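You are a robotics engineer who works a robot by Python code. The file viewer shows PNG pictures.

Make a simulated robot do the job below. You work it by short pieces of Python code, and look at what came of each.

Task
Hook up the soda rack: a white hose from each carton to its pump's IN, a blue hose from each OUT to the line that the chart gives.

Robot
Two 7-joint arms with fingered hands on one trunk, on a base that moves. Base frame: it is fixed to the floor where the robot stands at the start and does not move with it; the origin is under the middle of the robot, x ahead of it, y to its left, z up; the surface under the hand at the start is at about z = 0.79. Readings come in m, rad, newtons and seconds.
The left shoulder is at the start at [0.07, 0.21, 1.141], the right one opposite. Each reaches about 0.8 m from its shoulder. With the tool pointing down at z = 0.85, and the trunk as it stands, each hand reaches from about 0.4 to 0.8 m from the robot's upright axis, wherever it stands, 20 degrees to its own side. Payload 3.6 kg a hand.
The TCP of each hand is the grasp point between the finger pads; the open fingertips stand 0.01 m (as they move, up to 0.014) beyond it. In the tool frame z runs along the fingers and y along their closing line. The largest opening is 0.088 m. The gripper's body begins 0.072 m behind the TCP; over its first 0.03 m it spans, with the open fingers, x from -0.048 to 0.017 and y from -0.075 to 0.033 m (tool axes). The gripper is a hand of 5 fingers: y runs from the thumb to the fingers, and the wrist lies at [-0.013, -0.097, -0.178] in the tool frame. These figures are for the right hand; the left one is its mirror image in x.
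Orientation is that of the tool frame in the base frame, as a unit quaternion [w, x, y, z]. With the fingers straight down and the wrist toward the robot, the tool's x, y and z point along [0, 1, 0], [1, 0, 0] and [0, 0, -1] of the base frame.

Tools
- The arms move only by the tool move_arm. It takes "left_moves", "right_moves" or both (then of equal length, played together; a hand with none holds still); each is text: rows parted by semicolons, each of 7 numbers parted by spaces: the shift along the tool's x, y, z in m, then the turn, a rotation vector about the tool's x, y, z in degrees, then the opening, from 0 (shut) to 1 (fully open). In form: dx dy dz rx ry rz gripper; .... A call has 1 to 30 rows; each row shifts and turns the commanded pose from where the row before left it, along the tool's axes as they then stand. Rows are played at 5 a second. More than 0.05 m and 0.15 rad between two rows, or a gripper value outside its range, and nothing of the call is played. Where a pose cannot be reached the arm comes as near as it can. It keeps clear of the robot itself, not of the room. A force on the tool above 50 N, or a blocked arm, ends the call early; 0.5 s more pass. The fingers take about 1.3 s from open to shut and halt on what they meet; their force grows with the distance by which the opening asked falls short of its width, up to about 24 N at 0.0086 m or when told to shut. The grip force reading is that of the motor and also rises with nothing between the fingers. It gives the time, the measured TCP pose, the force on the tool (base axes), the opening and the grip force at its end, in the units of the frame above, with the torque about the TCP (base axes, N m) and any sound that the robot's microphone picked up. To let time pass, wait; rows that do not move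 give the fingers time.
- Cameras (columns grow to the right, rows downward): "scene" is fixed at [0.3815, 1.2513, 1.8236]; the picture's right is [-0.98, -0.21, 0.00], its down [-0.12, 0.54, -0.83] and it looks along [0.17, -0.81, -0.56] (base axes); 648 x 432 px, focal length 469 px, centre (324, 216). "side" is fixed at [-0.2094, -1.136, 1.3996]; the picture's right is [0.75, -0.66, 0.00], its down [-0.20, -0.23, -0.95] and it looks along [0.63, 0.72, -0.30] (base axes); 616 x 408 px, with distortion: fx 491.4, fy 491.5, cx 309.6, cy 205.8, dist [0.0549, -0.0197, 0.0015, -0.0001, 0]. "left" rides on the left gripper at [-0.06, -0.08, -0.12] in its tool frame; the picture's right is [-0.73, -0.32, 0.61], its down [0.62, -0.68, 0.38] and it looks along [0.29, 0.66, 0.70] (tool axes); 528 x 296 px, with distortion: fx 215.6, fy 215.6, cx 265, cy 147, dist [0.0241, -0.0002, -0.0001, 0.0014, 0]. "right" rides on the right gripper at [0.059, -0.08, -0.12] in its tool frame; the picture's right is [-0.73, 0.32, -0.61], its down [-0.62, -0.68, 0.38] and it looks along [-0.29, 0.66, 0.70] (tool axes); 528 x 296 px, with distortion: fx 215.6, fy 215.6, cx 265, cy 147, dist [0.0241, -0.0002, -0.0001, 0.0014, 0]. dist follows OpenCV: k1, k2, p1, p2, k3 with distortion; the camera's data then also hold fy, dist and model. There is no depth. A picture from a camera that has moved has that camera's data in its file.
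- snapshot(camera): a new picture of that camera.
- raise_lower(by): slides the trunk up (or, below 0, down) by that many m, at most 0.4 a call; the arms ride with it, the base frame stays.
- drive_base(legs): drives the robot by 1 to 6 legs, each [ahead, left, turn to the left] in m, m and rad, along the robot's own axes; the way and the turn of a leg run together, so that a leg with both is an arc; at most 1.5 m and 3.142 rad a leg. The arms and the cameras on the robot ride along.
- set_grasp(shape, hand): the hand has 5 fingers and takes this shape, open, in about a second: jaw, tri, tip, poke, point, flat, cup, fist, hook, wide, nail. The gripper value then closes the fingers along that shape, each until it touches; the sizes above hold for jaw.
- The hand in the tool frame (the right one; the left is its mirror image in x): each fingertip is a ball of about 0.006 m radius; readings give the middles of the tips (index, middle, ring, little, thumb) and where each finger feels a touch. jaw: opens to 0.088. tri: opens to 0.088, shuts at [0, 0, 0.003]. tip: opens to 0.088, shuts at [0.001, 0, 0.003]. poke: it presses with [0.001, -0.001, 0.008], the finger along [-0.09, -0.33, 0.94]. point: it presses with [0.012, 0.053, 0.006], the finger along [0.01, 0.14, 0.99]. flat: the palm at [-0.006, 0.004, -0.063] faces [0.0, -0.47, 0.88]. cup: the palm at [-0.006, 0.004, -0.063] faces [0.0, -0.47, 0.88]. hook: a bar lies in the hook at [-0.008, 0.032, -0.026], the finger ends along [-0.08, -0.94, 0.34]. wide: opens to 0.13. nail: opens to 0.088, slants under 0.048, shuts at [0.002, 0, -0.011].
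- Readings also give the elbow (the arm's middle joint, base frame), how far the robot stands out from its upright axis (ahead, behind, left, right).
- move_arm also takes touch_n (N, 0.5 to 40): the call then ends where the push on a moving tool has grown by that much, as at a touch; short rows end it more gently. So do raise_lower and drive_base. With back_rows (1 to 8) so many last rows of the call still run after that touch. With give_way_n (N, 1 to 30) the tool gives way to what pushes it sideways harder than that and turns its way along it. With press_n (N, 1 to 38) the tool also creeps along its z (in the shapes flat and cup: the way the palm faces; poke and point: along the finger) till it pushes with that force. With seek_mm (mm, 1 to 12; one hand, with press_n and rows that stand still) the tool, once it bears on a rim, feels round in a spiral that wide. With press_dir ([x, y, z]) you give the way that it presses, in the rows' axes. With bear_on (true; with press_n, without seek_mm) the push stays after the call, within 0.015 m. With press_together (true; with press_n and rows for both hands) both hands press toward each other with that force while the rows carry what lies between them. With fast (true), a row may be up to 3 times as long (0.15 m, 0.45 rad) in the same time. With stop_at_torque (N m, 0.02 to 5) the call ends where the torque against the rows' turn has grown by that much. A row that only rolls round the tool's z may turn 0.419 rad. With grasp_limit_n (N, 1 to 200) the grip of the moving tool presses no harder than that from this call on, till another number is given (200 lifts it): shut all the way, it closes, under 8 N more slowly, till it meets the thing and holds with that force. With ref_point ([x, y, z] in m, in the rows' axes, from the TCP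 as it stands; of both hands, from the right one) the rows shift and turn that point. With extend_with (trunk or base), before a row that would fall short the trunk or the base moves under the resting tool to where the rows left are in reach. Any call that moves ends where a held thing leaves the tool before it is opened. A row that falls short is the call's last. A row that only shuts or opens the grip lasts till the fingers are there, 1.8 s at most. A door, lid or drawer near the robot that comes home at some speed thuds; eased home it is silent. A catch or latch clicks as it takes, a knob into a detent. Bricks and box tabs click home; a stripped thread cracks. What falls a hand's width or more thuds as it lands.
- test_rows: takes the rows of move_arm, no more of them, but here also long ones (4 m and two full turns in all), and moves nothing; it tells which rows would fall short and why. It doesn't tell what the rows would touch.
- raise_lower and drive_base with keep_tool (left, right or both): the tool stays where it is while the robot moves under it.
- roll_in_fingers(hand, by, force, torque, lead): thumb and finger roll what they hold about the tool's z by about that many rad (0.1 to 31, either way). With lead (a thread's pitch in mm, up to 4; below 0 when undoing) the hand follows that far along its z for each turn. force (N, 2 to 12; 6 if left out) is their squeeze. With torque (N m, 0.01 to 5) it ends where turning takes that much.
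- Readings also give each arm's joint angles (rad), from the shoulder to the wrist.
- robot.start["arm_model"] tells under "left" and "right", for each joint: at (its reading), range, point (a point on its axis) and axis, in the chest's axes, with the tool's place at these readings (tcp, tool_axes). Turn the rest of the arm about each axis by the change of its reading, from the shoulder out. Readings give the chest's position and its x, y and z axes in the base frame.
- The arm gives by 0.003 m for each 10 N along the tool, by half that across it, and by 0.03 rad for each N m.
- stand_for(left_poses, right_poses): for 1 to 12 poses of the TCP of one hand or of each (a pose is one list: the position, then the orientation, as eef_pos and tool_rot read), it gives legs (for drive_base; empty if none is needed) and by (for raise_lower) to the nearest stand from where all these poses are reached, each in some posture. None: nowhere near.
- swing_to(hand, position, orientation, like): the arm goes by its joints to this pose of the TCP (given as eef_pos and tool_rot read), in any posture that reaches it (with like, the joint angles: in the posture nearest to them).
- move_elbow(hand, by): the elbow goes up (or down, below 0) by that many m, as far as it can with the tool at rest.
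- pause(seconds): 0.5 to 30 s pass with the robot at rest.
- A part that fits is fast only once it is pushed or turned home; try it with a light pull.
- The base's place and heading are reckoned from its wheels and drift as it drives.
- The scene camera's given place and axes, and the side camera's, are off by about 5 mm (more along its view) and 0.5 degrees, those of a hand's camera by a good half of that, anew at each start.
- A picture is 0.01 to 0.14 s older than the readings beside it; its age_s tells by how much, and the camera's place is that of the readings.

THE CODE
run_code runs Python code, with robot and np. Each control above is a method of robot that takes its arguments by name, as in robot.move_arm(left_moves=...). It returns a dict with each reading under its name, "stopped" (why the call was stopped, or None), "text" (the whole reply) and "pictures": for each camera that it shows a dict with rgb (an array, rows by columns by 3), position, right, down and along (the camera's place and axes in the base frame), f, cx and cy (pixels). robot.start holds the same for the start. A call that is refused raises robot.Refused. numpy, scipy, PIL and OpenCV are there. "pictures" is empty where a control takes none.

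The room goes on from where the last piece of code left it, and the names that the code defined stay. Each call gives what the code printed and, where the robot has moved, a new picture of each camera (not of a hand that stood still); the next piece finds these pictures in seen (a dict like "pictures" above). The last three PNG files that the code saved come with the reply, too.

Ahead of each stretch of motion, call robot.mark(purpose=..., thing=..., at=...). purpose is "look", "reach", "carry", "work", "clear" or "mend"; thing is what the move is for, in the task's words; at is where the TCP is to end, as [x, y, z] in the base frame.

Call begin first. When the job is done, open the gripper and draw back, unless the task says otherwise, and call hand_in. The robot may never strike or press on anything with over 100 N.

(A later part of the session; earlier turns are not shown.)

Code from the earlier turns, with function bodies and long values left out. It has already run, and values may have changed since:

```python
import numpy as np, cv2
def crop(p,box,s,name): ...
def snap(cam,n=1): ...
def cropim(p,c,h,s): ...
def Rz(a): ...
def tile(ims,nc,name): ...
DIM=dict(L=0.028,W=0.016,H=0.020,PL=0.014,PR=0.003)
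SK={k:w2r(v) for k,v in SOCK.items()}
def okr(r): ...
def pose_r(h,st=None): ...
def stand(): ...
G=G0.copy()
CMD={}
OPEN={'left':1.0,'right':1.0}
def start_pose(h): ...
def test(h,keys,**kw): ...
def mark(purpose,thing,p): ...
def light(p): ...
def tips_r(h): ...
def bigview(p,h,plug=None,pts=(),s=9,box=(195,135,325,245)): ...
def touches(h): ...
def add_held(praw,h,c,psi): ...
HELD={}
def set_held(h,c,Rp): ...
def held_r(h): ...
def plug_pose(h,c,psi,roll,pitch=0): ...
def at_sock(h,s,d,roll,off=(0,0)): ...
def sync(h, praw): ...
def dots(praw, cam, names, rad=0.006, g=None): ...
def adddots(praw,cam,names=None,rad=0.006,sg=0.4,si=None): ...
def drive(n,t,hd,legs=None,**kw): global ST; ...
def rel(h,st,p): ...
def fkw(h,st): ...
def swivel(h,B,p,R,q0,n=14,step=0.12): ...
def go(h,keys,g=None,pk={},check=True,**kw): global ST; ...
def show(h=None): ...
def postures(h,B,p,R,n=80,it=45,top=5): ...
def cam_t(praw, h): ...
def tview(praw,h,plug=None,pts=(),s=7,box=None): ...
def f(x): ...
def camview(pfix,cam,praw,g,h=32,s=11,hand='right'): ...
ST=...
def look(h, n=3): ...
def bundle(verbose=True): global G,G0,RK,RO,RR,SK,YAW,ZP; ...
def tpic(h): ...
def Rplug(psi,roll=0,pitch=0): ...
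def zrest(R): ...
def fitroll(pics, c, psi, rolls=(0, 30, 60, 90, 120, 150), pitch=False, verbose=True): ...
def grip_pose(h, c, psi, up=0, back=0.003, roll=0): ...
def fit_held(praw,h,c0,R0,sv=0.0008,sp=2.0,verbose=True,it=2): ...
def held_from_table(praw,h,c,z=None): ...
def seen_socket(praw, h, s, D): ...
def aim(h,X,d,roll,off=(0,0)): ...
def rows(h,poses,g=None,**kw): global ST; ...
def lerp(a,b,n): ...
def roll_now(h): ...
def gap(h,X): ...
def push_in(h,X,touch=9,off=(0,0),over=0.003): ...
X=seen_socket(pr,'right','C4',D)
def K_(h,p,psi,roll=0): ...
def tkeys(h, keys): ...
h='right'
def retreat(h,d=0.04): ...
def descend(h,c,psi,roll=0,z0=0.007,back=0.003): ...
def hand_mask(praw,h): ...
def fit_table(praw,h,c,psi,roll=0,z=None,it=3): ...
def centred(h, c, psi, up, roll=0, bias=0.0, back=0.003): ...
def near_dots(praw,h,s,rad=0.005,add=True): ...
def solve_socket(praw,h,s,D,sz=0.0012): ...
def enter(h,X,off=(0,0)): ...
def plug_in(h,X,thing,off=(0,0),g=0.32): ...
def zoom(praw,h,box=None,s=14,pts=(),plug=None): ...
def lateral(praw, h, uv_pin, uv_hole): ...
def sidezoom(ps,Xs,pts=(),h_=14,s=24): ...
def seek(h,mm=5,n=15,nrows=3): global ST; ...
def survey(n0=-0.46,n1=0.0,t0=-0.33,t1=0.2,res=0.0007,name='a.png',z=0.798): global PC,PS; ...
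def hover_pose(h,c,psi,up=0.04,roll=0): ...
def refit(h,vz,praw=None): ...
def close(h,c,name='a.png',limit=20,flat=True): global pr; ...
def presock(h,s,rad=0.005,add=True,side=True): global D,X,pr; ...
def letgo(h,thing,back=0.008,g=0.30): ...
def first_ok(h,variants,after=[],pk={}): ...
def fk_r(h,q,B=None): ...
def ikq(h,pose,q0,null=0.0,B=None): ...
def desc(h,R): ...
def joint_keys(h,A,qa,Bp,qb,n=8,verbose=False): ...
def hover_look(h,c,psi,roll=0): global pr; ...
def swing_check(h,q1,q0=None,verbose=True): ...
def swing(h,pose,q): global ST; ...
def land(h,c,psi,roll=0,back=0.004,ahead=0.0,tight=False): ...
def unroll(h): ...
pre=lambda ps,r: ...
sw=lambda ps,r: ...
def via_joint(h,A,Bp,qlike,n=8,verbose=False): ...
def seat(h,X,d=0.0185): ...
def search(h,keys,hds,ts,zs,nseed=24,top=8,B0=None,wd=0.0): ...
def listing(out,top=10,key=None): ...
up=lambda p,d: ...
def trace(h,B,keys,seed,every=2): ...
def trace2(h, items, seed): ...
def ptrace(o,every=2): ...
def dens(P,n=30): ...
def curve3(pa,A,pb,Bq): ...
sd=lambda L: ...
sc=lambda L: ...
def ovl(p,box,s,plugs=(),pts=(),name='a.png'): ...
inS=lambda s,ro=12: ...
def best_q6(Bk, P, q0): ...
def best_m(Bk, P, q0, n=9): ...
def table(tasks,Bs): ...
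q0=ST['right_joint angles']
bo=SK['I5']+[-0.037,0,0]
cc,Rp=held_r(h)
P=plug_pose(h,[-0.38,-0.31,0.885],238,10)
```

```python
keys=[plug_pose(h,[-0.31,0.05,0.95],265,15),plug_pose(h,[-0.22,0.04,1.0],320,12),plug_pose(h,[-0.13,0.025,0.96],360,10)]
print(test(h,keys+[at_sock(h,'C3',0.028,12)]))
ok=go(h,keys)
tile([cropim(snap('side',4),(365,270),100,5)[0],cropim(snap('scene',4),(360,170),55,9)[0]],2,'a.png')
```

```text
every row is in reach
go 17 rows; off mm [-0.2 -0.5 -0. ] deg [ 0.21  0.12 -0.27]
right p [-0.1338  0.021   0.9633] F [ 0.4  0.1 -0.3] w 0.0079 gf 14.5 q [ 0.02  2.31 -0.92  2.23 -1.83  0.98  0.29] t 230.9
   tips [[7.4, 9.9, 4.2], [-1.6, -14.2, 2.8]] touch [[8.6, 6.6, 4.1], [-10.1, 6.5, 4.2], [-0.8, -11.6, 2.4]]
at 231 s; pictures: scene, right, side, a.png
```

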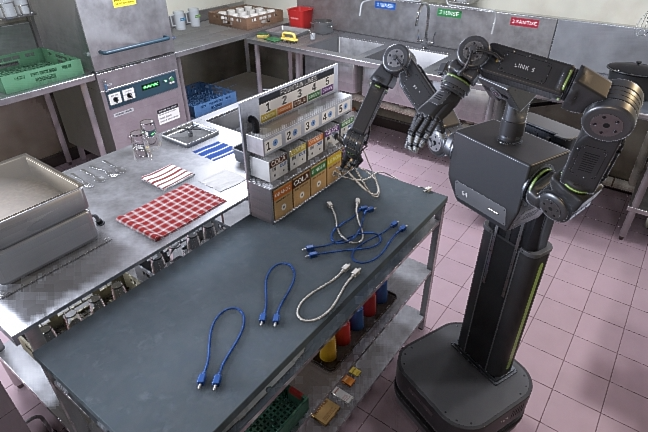

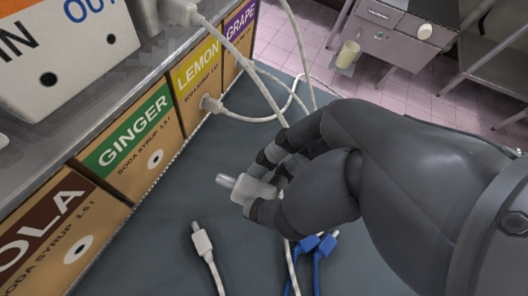

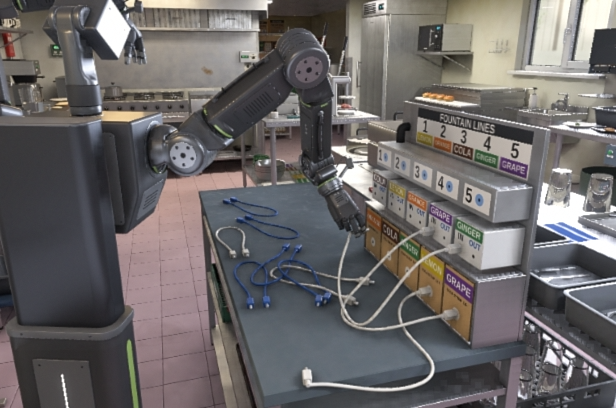

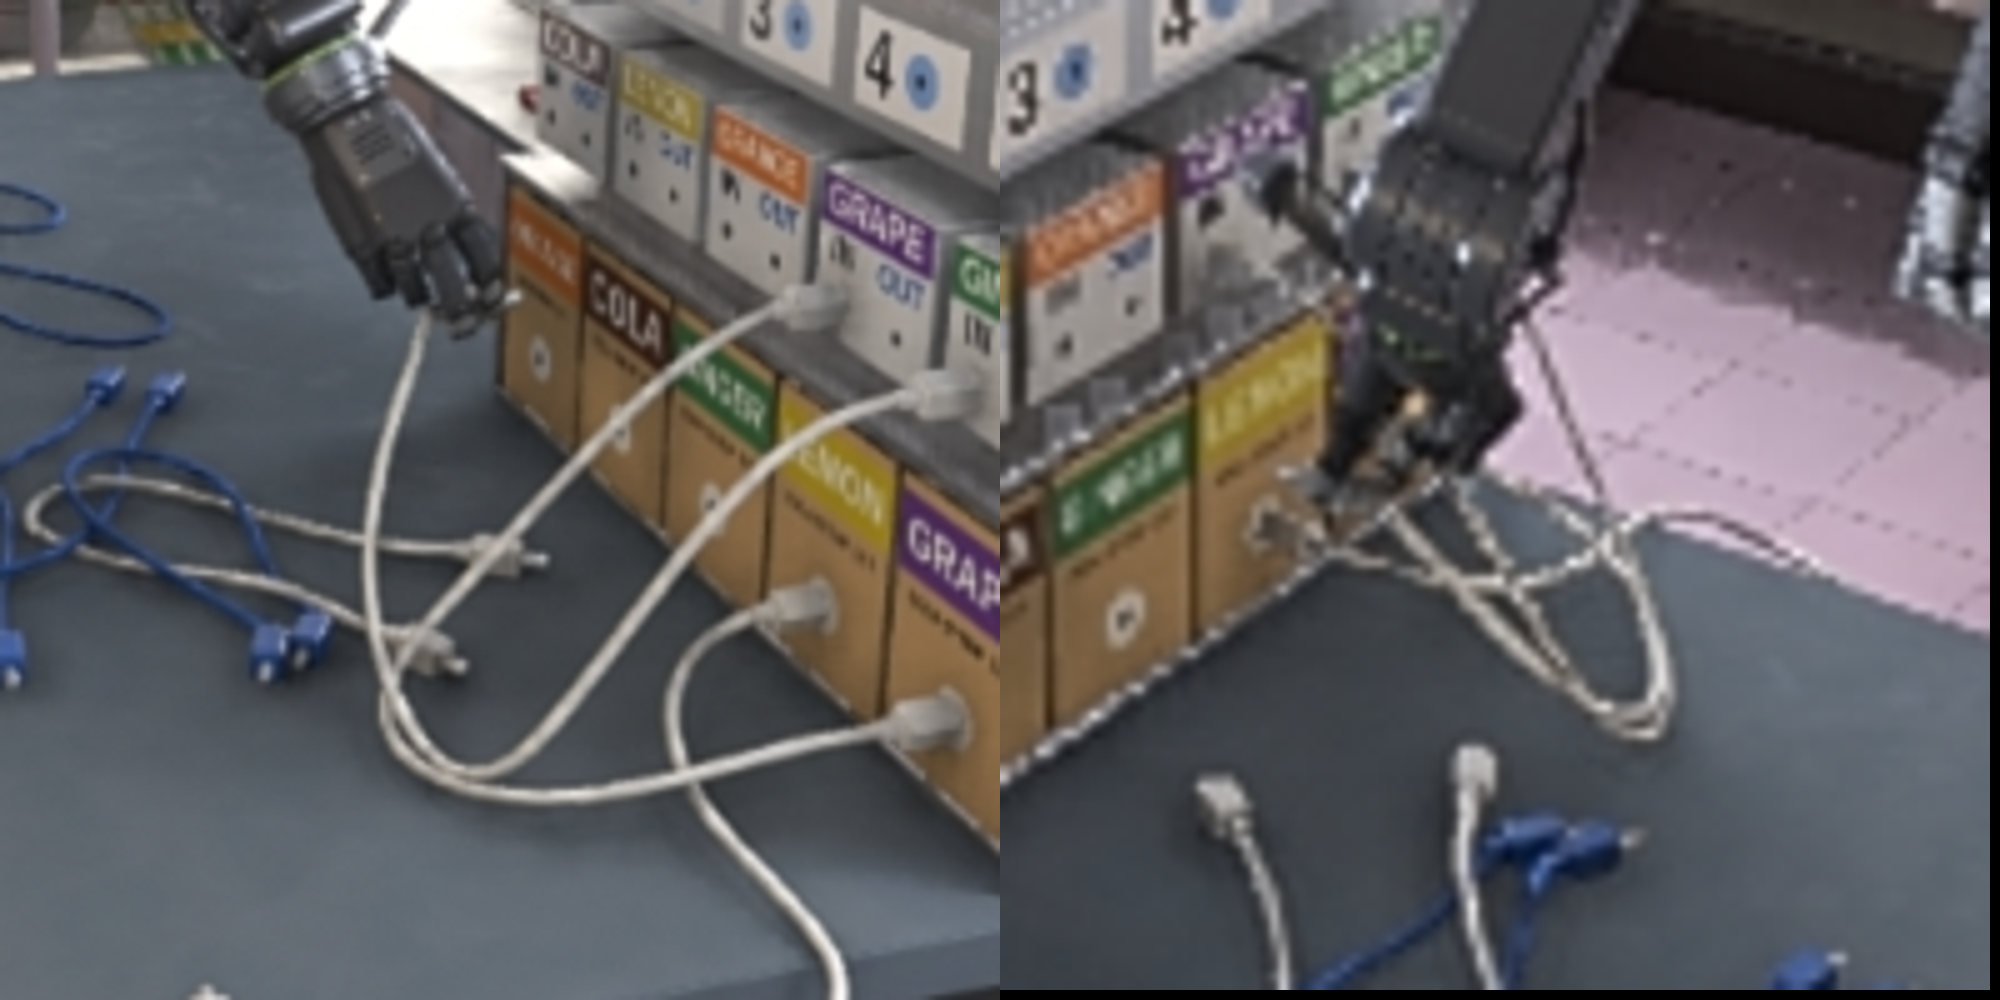

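```python
pr=look(h,4); adddots(pr,h,['I3','O3','C3','C2'],0.012); bundle()
refit(h,-0.0011); tview(pr,h,HELD[h],s=5).save('b.png'); unroll(h)
ok=go(h,[plug_pose(h,[-0.075,0.005,0.862],360,12),at_sock(h,'C3',0.028,12)])
presock(h,'C3')
```

```text
{'I3': ([1.4, 1.6], 1.7), 'O3': ([1.8, 1.6], 1.6), 'C3': ([2.0, 4.0], 1.4), 'C2': ([0.4, 4.2], 1.6)}
rack [ 0.112   0.8375  0.9833  1.0991  0.0129  0.0282  0.0251 -0.0002 -0.0051] ZP 0.7982 G [ 0.7637 -0.4236 -0.443 ] [0.0013 0.0013 0.0052]
left [ 0.0022  0.0015 -0.0033  0.0033 -0.0079 -0.0008] [0.0023 0.0024 0.0022 0.0033 0.0032 0.0025]
right [-0.0008 -0.0005  0.0059  0.0032  0.0013 -0.0046] [0.0006 0.0006 0.0009 0.0018 0.002  0.002 ]
rms [0.5, 0.1, 0.2, 0.5, 0.4, 0.2, 0.6, 0.1]
held: centre [ 2.8  3.8 -1.1] tip [30.4  2.5 -1. ] roll/pitch/yaw [-7.   0.  -2.7] change [ 0.3  1.2 -0.  -7.   0.  -2.7] e 16.3
go 5 rows; off mm [ 0.6 -0.5  0.5] deg [-0.06  0.06  0.2 ]
right p [-0.0446 -0.0052  0.8409] F [-0.5 -0.2 -0.1] w 0.0079 gf 14.2 q [-0.11  1.87 -0.93  1.72 -1.99  0.88  0.17] t 232.5
   tips [[8.5, 8.7, 2.2], [-1.6, -14.2, 2.8]] touch [[8.7, 6.4, 2.8], [-8.9, 5.6, 3.6], [-1.5, -11.2, 2.8]]
{'C3': ([-1.3, -2.8], 0.7)}
socket - model mm [-0.8 -0.4 -0. ] res [-0. -0.]
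body front - socket mm [-26.8   0.6  -0.1] axis [ 1.     0.002 -0.001]
at 233 s; pictures: scene, right, side, b.png, a.png
```

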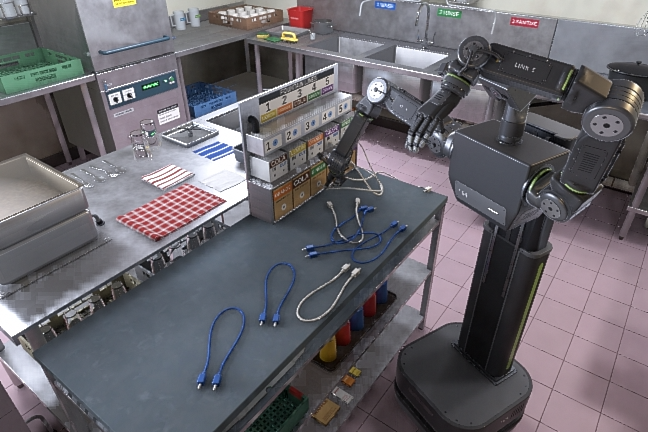

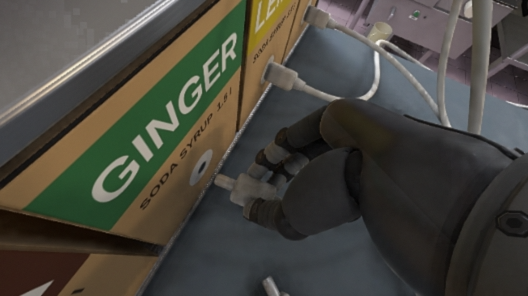

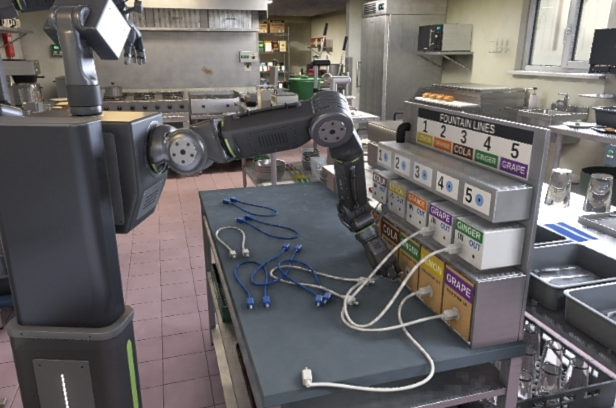

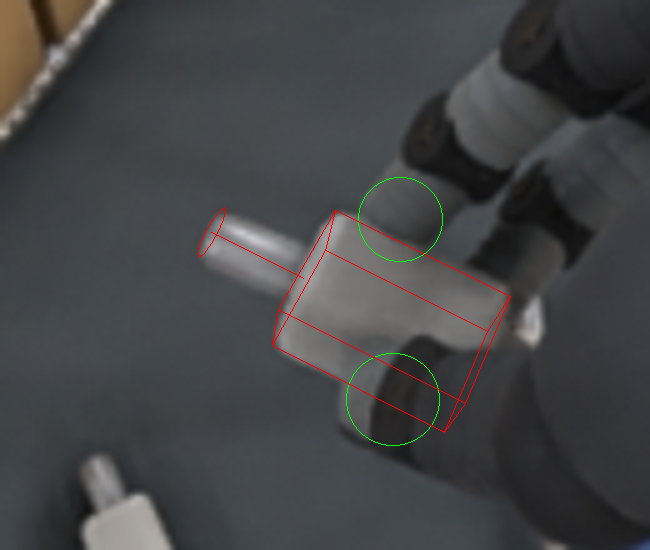

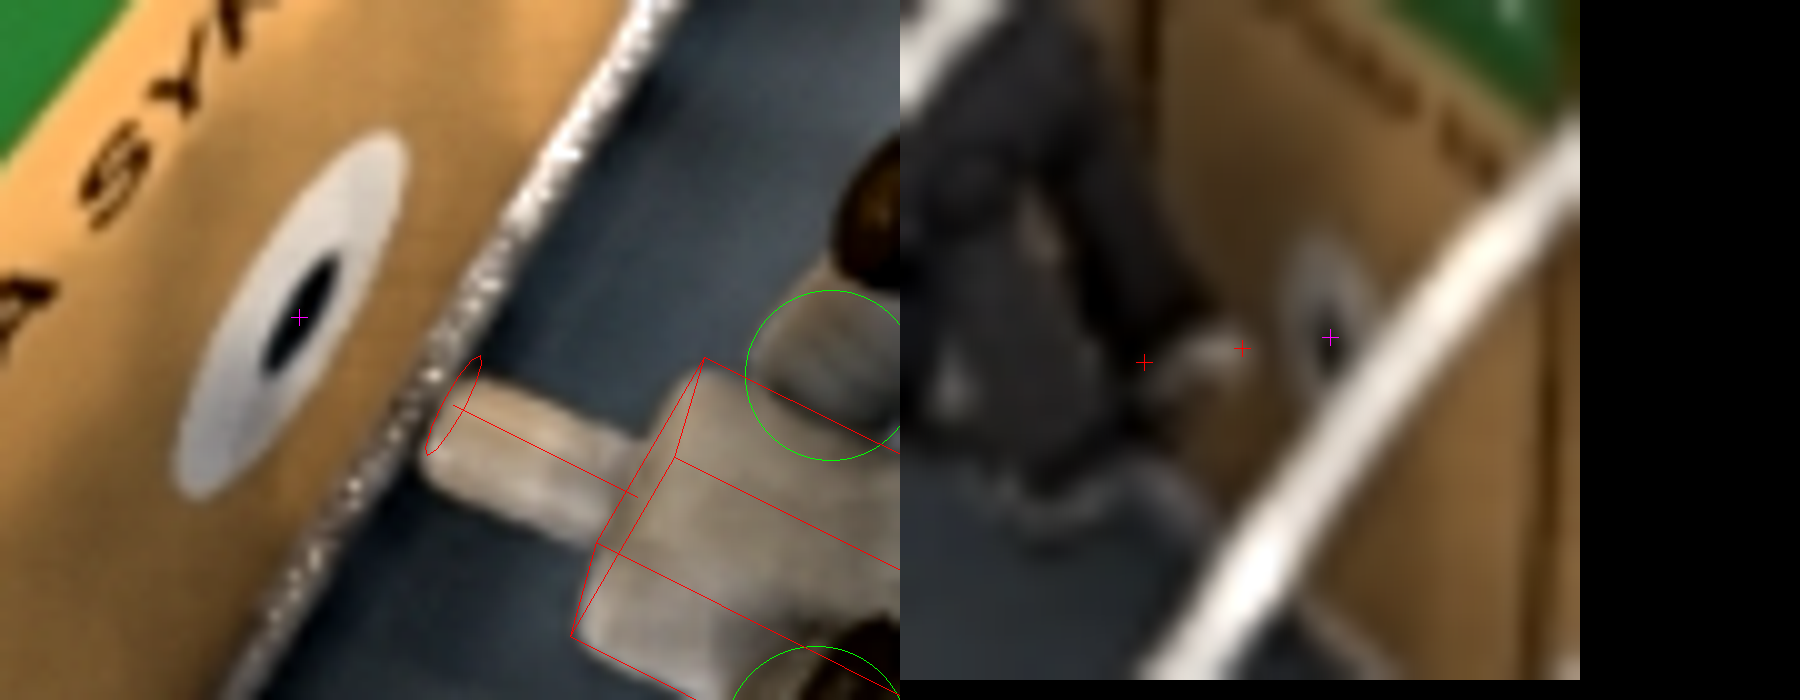

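```python
refit(h,-0.0011); unroll(h); presock(h,'C3',add=False)
```

```text
held: centre [ 3.   3.8 -1.1] tip [30.5  4.  -1.1] roll/pitch/yaw [-3.9  0.   0.3] change [ 0.1 -0.  -0.  -3.9  0.   0.3] e 10.2
{'C3': ([-1.3, -2.8], 0.7)}
socket - model mm [-0.8 -0.4 -0. ] res [-0. -0.]
body front - socket mm [-26.7   1.2  -0. ] axis [0.999 0.054 0.007]
at 233 s; pictures: a.png
```

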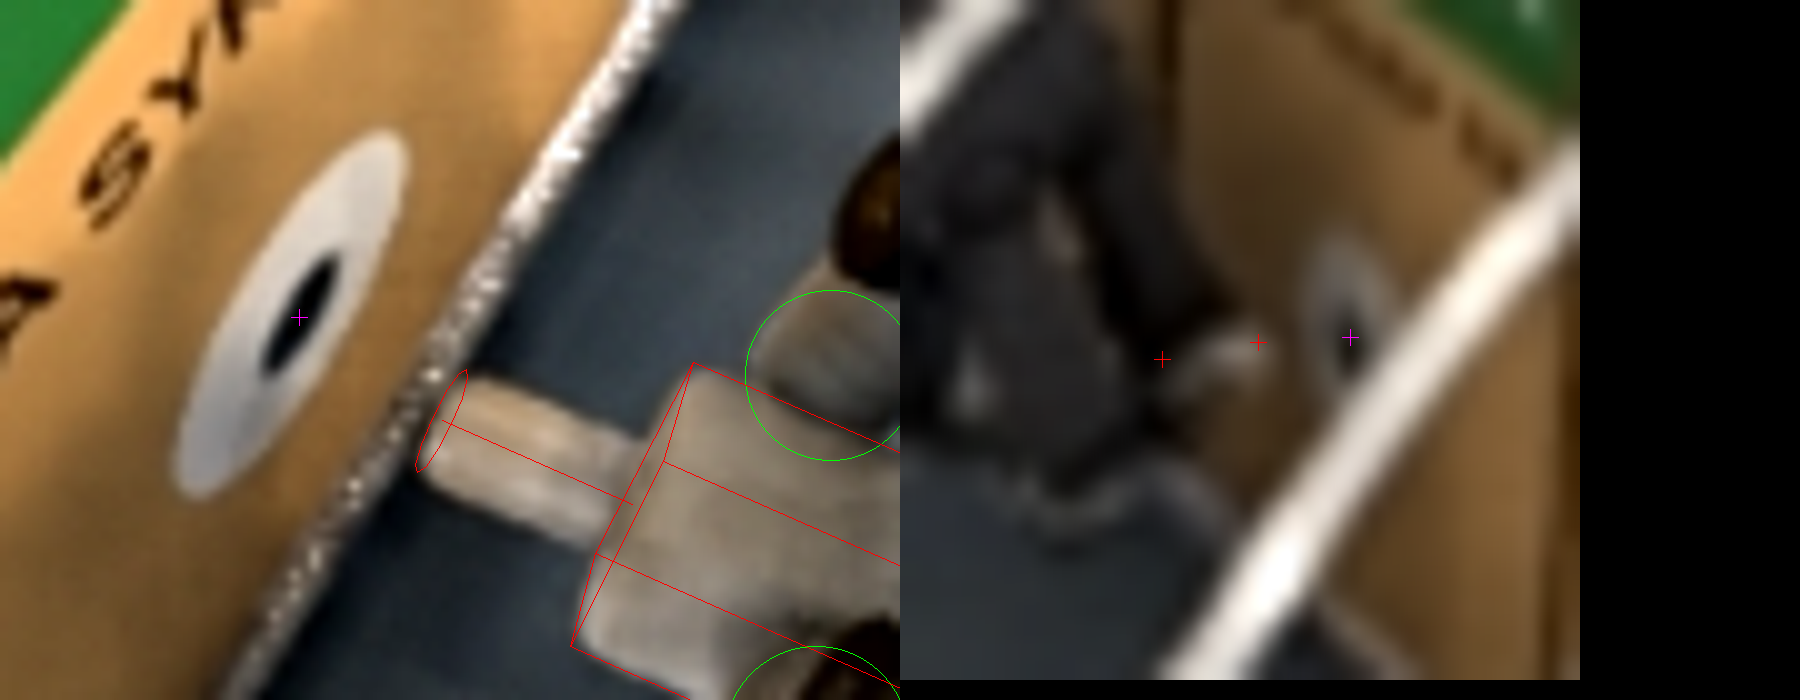

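```python
mark('work','white hose plug into the GINGER carton',aim(h,X,0,12)[0])
ok=enter(h,X); print('entered',ok)
if ok:
    sn=seat(h,X); print('snap',sn)
    if sn: letgo(h,'white hose at the GINGER carton',back=0.006)
```

```text
right p [-0.0288 -0.0049  0.8408] F [-4.4  0.1  1.6] w 0.0081 gf 19.6 q [-0.11  1.83 -0.88  1.62 -1.92  0.93  0.09] t 234.6
   tips [[6.7, 9.1, 3.3], [-2.2, -14.2, 3.6]] touch [[5.4, 7.0, 2.9], [-9.3, 6.2, 3.6], [-1.4, -10.6, 3.5]]
body front - socket mm [-10.4   0.1   0.5] axis [1.    0.004 0.006]
entered True
right p [-0.0172 -0.0077  0.8424] F [-19.9  -2.1   3.7] w 0.0086 gf 24.3 q [-0.1   1.8  -0.86  1.54 -1.88  0.94  0.  ] t 236.6
   tips [[4.2, 7.9, 3.0], [-8.0, -13.7, 1.1]] touch [[3.7, 5.4, 3.6], [-8.7, 6.5, 3.4], [-7.4, -11.6, 0.5]]
body front - socket mm [ 1.2 -2.8  1.9] axis [ 1.    -0.001 -0.004]
snap False
at 237 s; pictures: scene, right, left, side
```

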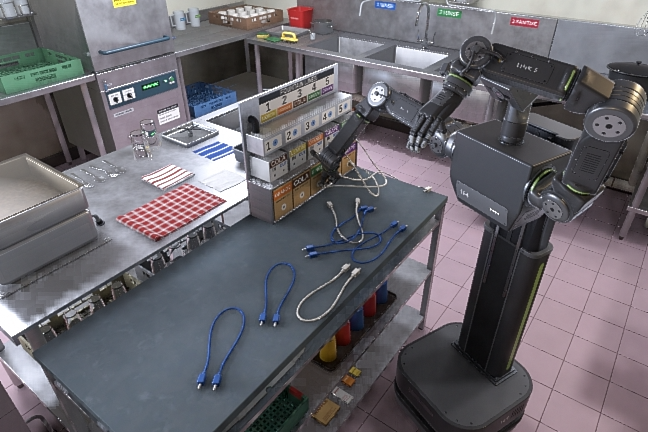

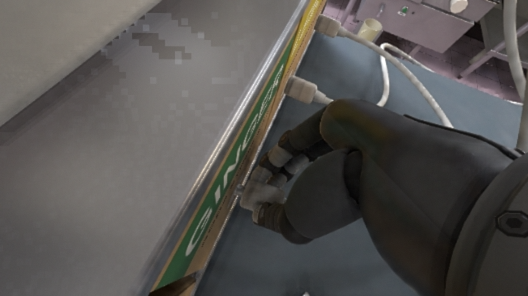

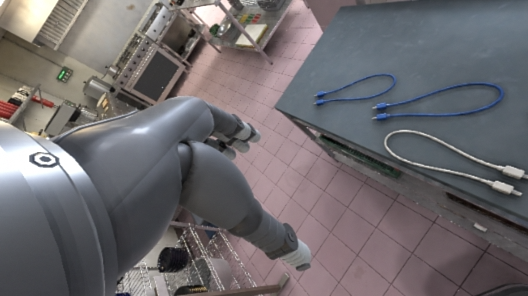

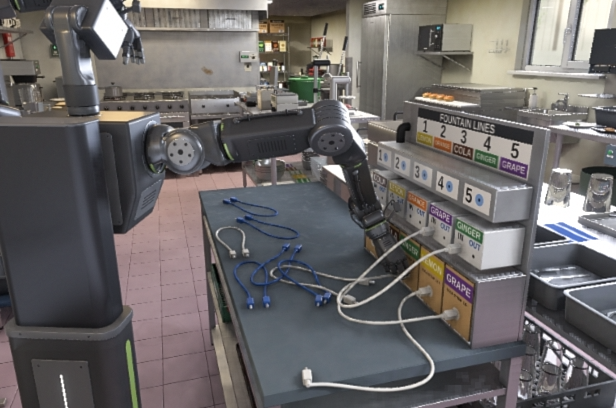

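```python
def more(h,X,d=0.006,tn=10):
    a=start_pose(h); e=(a[0]+[d,0,0],a[1]); rows(h,lerp(a,e,3),touch_n=tn); gap(h,X); return 'snap' in ST['text'] or 'click' in ST['text']
sn=more(h,X); print(sn)
pr=look(h); zoom(pr,h,(205,150,295,230),10).save('a.png')
```

```text
right p [-0.0113 -0.0074  0.8434] F [-24.3  -0.9   3.3] w 0.0085 gf 23.8 q [-0.1   1.79 -0.85  1.51 -1.87  0.95 -0.03] t 237.7
   tips [[4.2, 7.9, 3.0], [-12.1, -14.3, 0.8]] touch [[4.8, 5.0, 3.4], [-9.0, 5.8, 2.7], [-11.2, -9.6, 0.6]]
body front - socket mm [ 7.  -2.5  2.9] axis [ 1.    -0.004 -0.005]
False
at 238 s; pictures: scene, right, side, a.png
```

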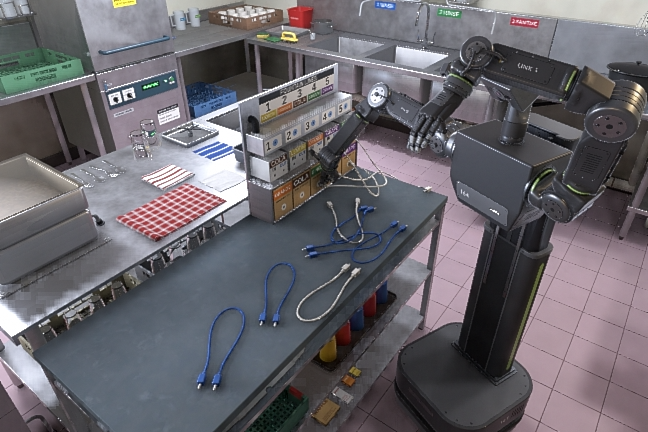

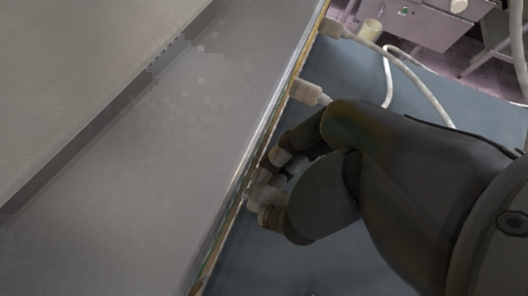

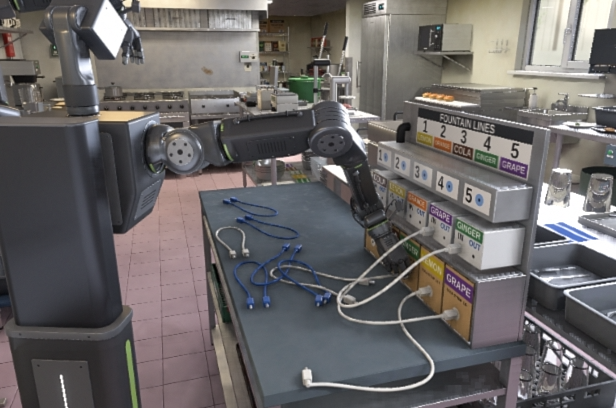

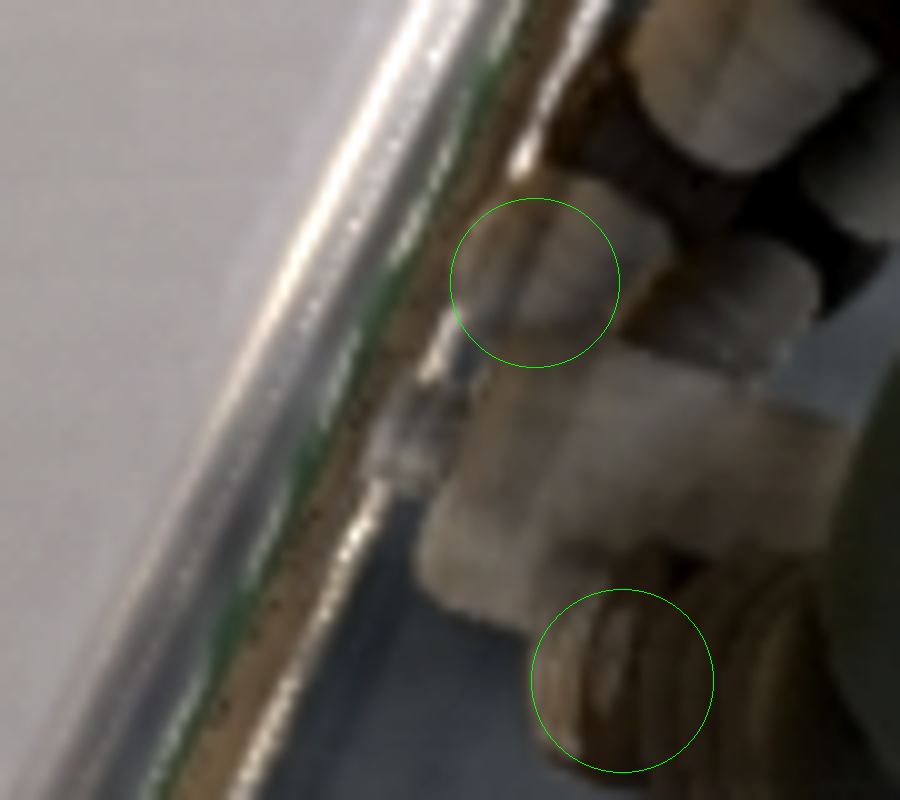

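```python
a=start_pose(h); cs=np.array(X)+[-0.0055-DIM['L']/2,0,0]
b=(a[0]-[0.007,0,0],a[1]); b2=(a[0]-[0.013,0,0],a[1])
e=grip_pose(h,cs,0,0.0012,back=0.008,roll=12); print((e[0]-a[0]).round(4))
mark('mend','white hose plug in the GINGER carton',e[0])
rows(h,[b,b2,b2,lerp(b2,e,2)[0],e],g=[0,0,0.27,0.27,0.27])
pr=look(h); pt,R=pose_r(h); tview(pr,h,(R.T@(cs-pt),R.T@Rplug(0,12)),s=6).save('a.png')
```

```text
[-0.018   0.0054 -0.002 ]
right p [-0.0207  0.0005  0.8375] F [-0.9  0.  -0.5] w 0.0246 gf 0.0 q [-0.11  1.8  -0.86  1.58 -1.92  0.94  0.06] t 240.0
at 240 s; pictures: scene, right, left, side, a.png
```

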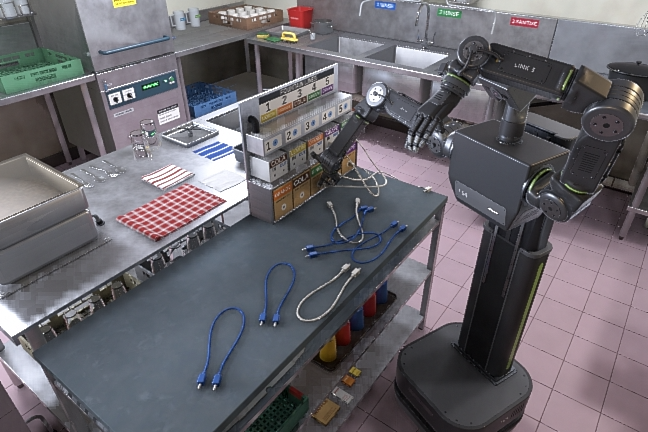

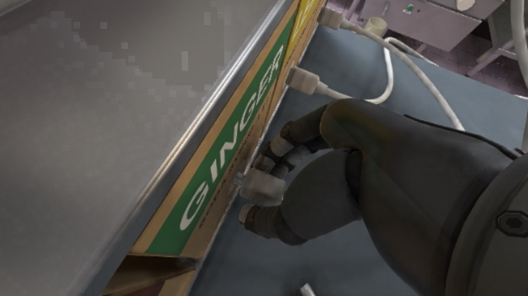

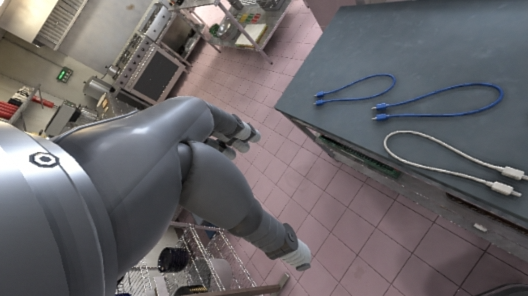

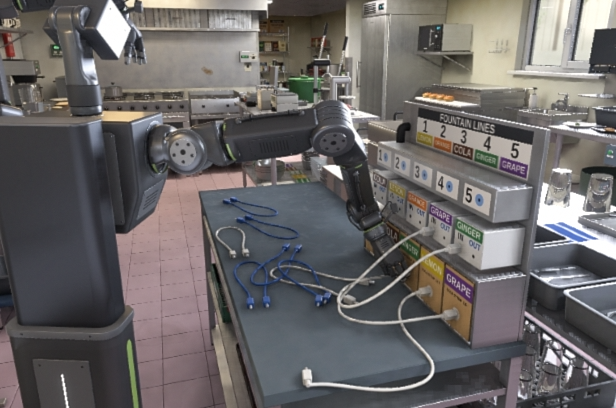

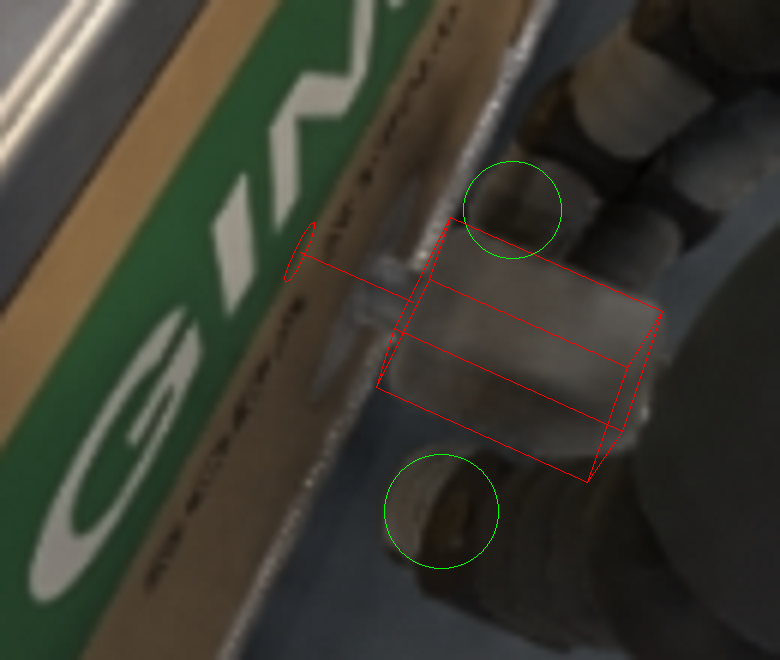

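```python
a=start_pose(h); e=centred(h,cs,0,0.0012,roll=12,bias=-0.001,back=0.008); print((e[0]-a[0]).round(4))
rows(h,lerp(a,e,2)+[e,e],g=[0.27,0.27,0,0],grasp_limit_n=200)
pt,R=pose_r(h); HELD[h]=(R.T@(cs-pt),R.T@Rplug(0,12)); 
mark('work','white hose plug into the GINGER carton',pt+[0.01,0,0])
a=start_pose(h); f=(a[0]+[0.02,0,0],a[1]); rows(h,lerp(a,f,8),touch_n=32); gap(h,X)
```

```text
[-0.0088 -0.0032  0.0029]
right p [-0.0292 -0.0036  0.8405] F [-1.6 -0.3  0.4] w 0.0104 gf 24.1 q [-0.11  1.83 -0.88  1.62 -1.92  0.93  0.08] t 242.2
   tips [[9.2, 8.5, 3.1], [-0.3, -13.8, 1.9]] touch [[10.4, 6.0, 3.2], [-7.0, 6.9, 2.7], [0.0, -9.4, 1.7]]
right p [-0.0286 -0.0037  0.8379] F [-13.4   0.4   0.3] w 0.007 gf 24.3 q [-0.11  1.81 -0.87  1.59 -1.88  0.95  0.04] t 244.2
   tips [[11.9, 10.2, 4.0], [0.5, -12.0, 1.4]] touch [[11.4, 6.4, 4.0], [-6.9, 6.9, 3.2], [-0.5, -8.3, 1.8]]
  EXTRA: ["stopped in row 8 (right hand): the force on the tool changed by as much as was asked; the commanded pose now lies on the row's line, as far along as the tool got"]
body front - socket mm [-4.9 -0.4 -3. ] axis [ 1.    -0.015 -0.017]
at 244 s; pictures: scene, right, side
```

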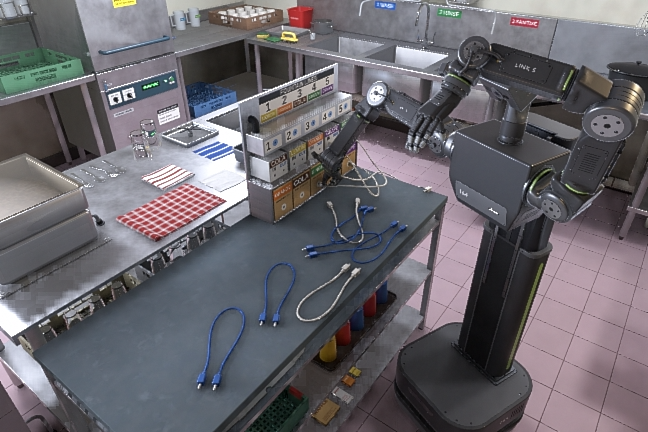

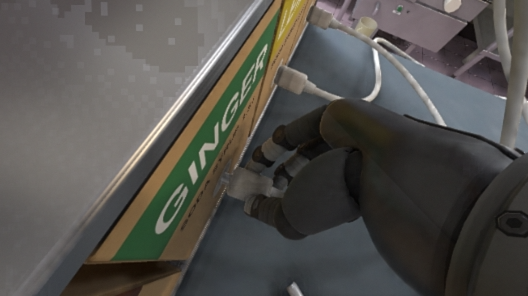

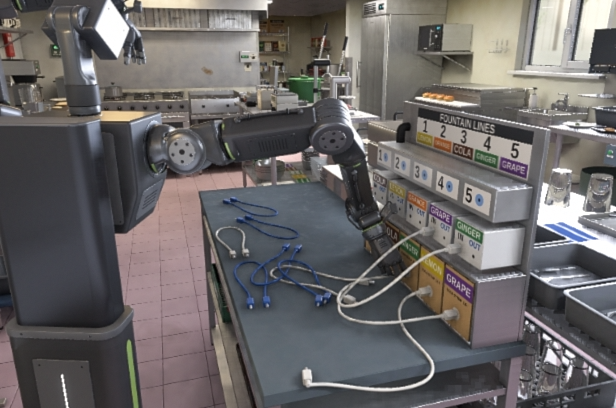

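```python
print(ST['text'])
F=np.array(ST['right_contact_force'])@Rz(G[2]); M=np.array(ST['right_wrist_torque'])@Rz(G[2]); print(F,M,'lever',np.cross(F,M)/(F@F))
praw=snap(h,3); tile([zoom(praw,h,(200,135,310,235),8),cropim(snap('side',6),(380,235),50,8)[0]],2,'a.png')
crop(snap('scene',6),(300,120,390,205),10,'b.png')
```

```text
time_s: 244.2
left_eef_pos: [0.3715, 0.2414, 1.3659]
left_tool_rot: [0.0, 0.399, 0.917, -0.001]
left_contact_force: [-0.3, 1.1, 0.0]
left_wrist_torque: [0.0, 0.0, -0.03]
left_gripper_width: 0.088
left_grip_force: 0.1
left_shape: jaw
left_fingertips: [[-0.0047, 0.0495, 0.0019], [0.0089, 0.0498, 0.0024], [0.0241, 0.0497, -0.0003], [0.0359, 0.0483, -0.0152], [-0.0003, -0.0497, 0.001]]
left_joint angles: [2.859, 0.363, -1.998, 1.613, 2.168, -1.408, 1.068]
left_elbow: [0.0175, 0.2631, 1.4742]
right_eef_pos: [0.7363, -0.4147, 0.8379]
right_tool_rot: [-0.05, 0.943, -0.242, 0.222]
right_contact_force: [-11.9, 6.1, 0.3]
right_wrist_torque: [0.01, -0.02, -0.16]
right_gripper_width: 0.007
right_grip_force: 24.3
right_shape: tri
right_fingertips: [[0.0119, 0.0102, 0.004], [-0.0104, 0.0084, 0.0022], [-0.0211, -0.0043, -0.0558], [-0.0306, -0.0051, -0.0589], [0.0005, -0.012, 0.0014]]
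right_touch: [[0.0114, 0.0064, 0.004], [-0.0069, 0.0069, 0.0032], -, -, [-0.0005, -0.0083, 0.0018]]
right_joint angles: [-0.106, 1.812, -0.866, 1.588, -1.88, 0.946, 0.038]
right_elbow: [0.517, -0.3797, 1.2377]
right joints allow a turn about the tool's z of: [4.712, -0.873]
trunk travel left (down, up): [-0.727, 0.213]
robot x, y, heading: [0.098, -0.0665, 0.748]
stands out: [0.473, 0.267, 0.367, 0.714]
chest position: [0.0972, -0.0649, 1.1926]
chest axes: [[0.7338, 0.6794, -0.0007], [-0.6794, 0.7338, -0.0008], [-0.0001, 0.0011, 1.0]]
stopped in row 8 (right hand): the force on the tool changed by as much as was asked; the commanded pose now lies on the row's line, as far along as the tool got
[-13.366    0.4108   0.3   ] [ 0.0176 -0.0138 -0.16  ] lever [-0.0003 -0.0119  0.001 ]
at 244 s; pictures: a.png, b.png
```

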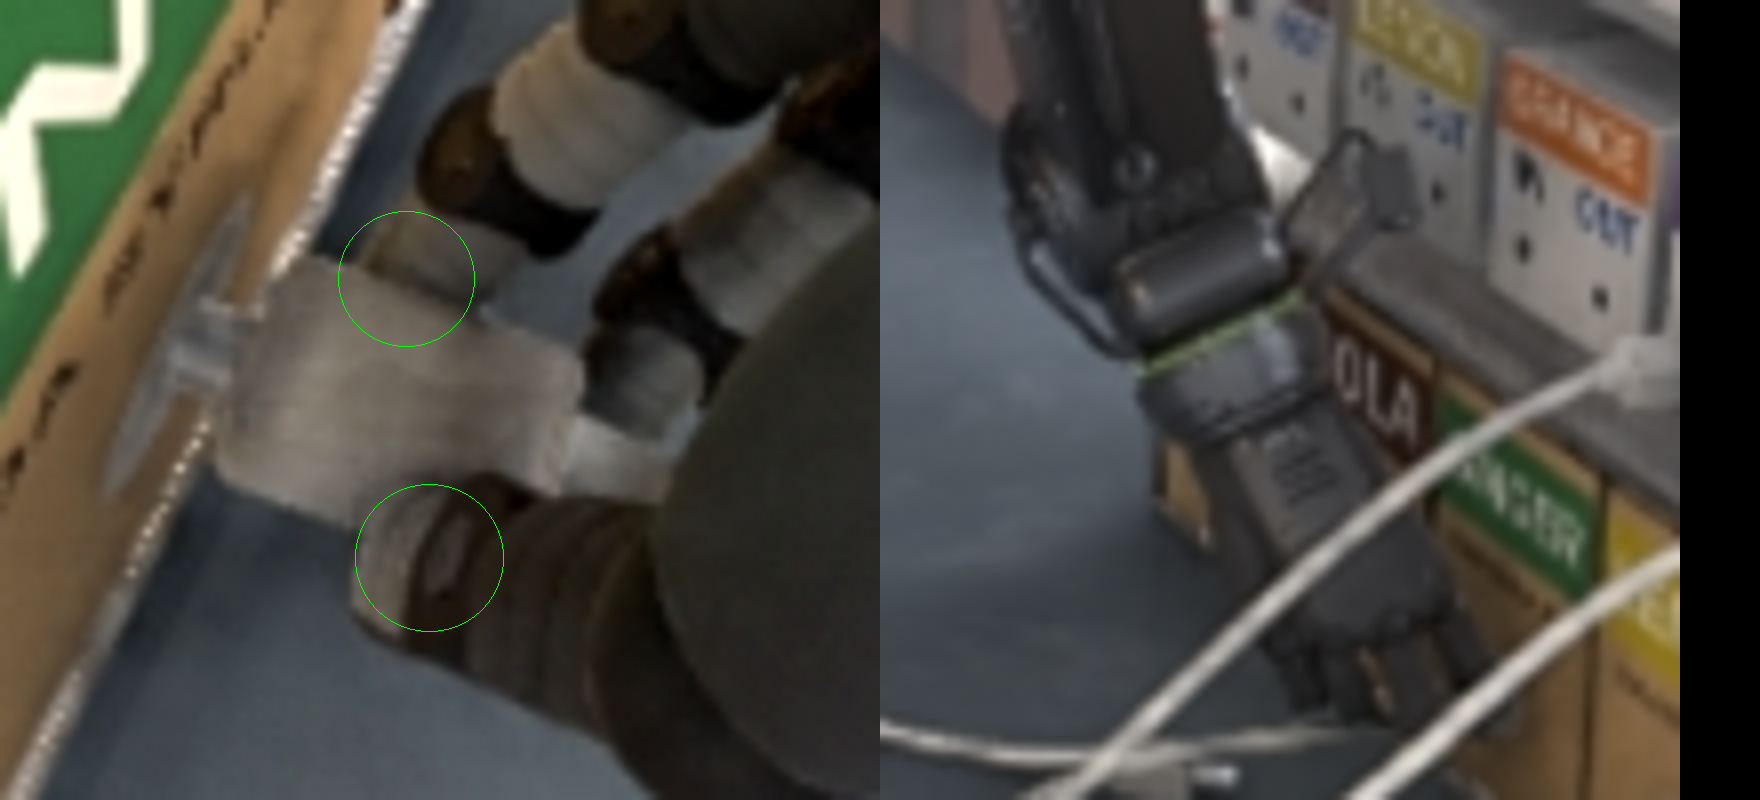

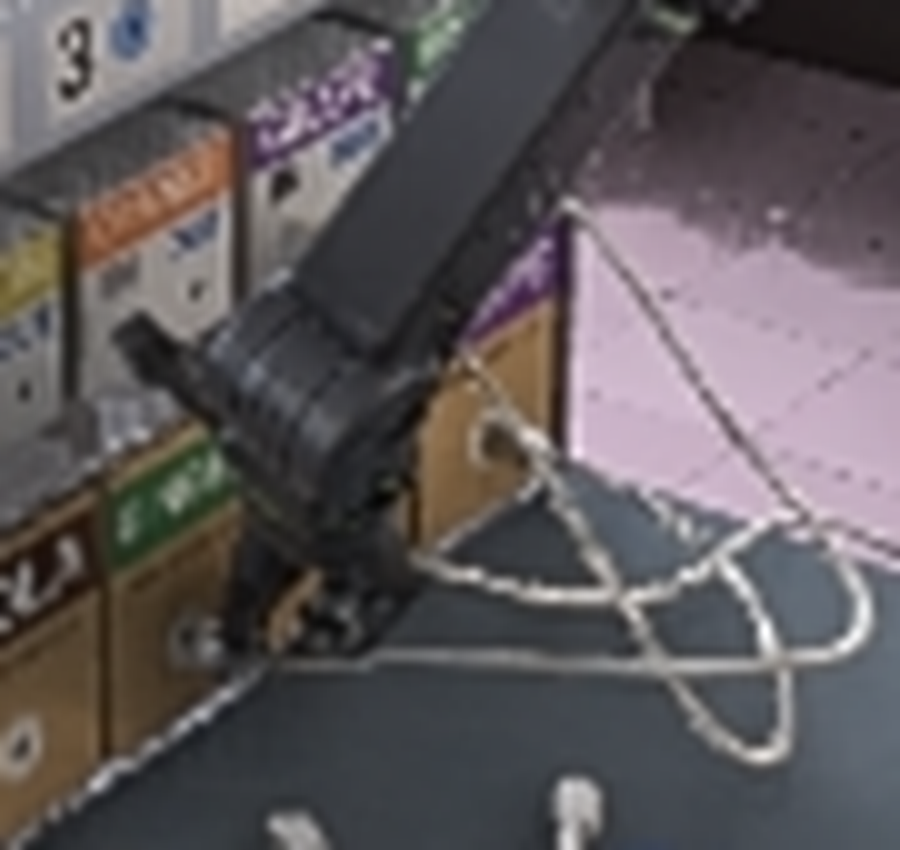

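```python
def wrench(h,X):
    F=np.array(ST[h+'_contact_force'])@Rz(G[2]); M=np.array(ST[h+'_wrist_torque'])@Rz(G[2]); pt,_=pose_r(h); MP=M+np.cross(pt-(np.array(X)+[0.0045,0,0]),F)
    print('   F',F.round(1),'M about pin',MP.round(3),'snap' in ST['text']); return F,MP
wrench(h,X)
a=start_pose(h); print(a[0],pose_r(h)[0], h in CMD)
```

```text
F [-13.4   0.4   0.3] M about pin [ 0.016 -0.01  -0.217] False
[-0.0286 -0.0037  0.8379] [-0.0286 -0.0037  0.8379] False
at 244 s; pictures: none, as the robot has not moved
```

```python
def nudge(h,steps,tn=20):
    a=start_pose(h); ps=[]; p=a[0].copy()
    for s in steps: p=p+np.array(s)*0.001; ps.append((p.copy(),a[1]))
    rows(h,ps,touch_n=tn); return 'snap' in ST['text']
sn=nudge(h,[(1.5,1.5,0),(1.5,1.5,0),(1.5,0.5,0)]); wrench(h,X); gap(h,X)
```

```text
right p [-0.0284 -0.0032  0.838 ] F [-20.8  -3.6   0.4] w 0.0072 gf 23.6 q [-0.1   1.8  -0.85  1.57 -1.88  0.96  0.02] t 245.2
   tips [[11.9, 10.2, 4.0], [-0.8, -12.1, 2.3]] touch [[10.9, 6.5, 4.1], [-8.1, 6.8, 3.2], [0.3, -8.3, 1.8]]
   F [-20.8  -3.6   0.4] M about pin [-0.043  0.048 -0.163] False
body front - socket mm [-4.7  0.1 -2.9] axis [ 1.    -0.017 -0.019]
at 245 s; pictures: scene, side
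```

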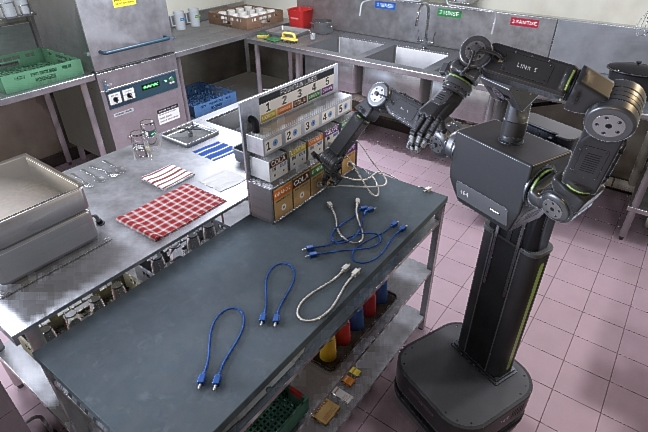

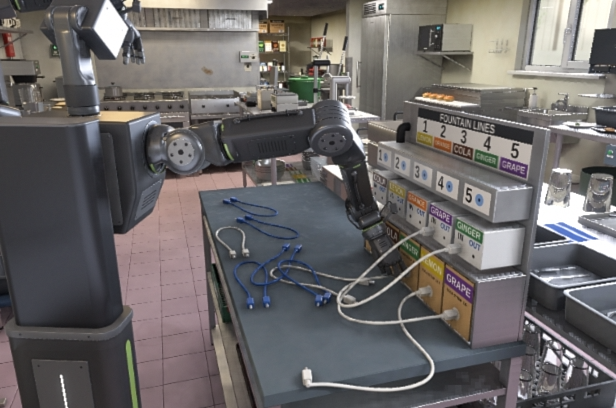

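```python
sn=nudge(h,[(1.0,1.5,0),(1.5,1.5,0.3),(1.5,1.5,0.3)]); wrench(h,X); gap(h,X)
```

```text
right p [-0.023  -0.0002  0.8405] F [-19.8  -8.3   0.2] w 0.0076 gf 24.7 q [-0.1   1.78 -0.83  1.55 -1.87  0.99  0.  ] t 246.4
   tips [[10.9, 12.2, 3.1], [0.8, -11.6, 1.2]] touch [[10.5, 9.5, 3.8], [-6.7, 7.5, 3.0], [0.8, -7.4, 1.3]]
  EXTRA: ['heard: snap']
   F [-19.8  -8.3   0.2] M about pin [-0.026  0.077 -0.055] True
body front - socket mm [ 0.6  3.  -0.4] axis [ 1.    -0.019 -0.019]
at 246 s; pictures: scene, right, side
```

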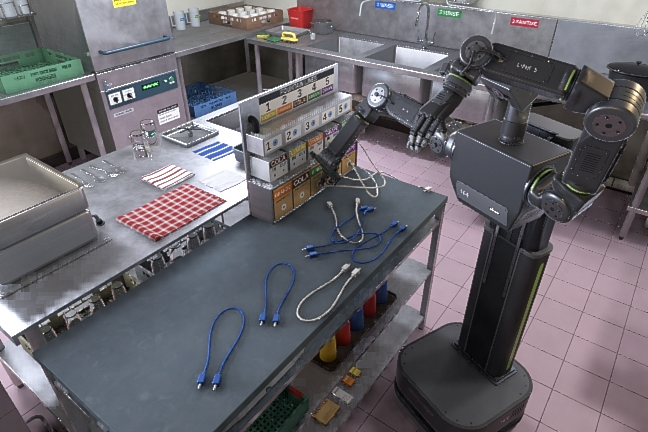

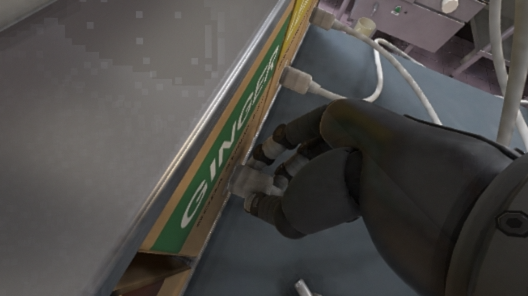

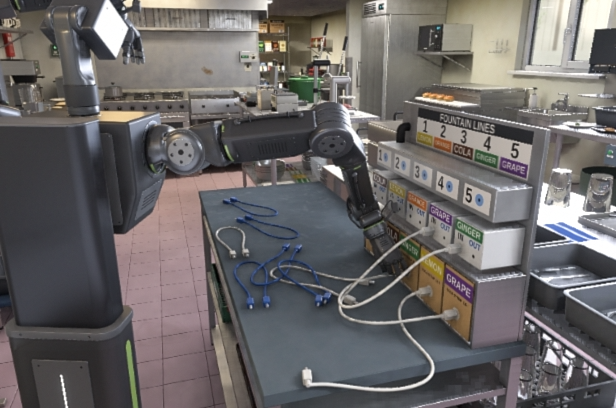

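```python
def letgo(h,thing,back=0.008,side=0.0,g=0.32):
    a=start_pose(h); b=(a[0]-[back,side,0],a[1]); mark('clear',thing,retreat(h)[0]); rows(h,[b,b],g=[OPEN[h],g] if back>0.003 else g)
letgo(h,'white hose at the GINGER carton',back=0.010,side=0.007)
survey(-0.46,0.0,-0.33,0.35)
crop(snap('side',4),(220,200,500,408),5,'b.png')
```

```text
right p [-0.0267 -0.0017  0.8386] F [ 0.4 -0.3  0.3] w 0.0288 gf 0.1 q [-0.11  1.81 -0.86  1.59 -1.89  0.95  0.04] t 248.9
at 249 s; pictures: scene, right, left, side, a.png, b.png
```

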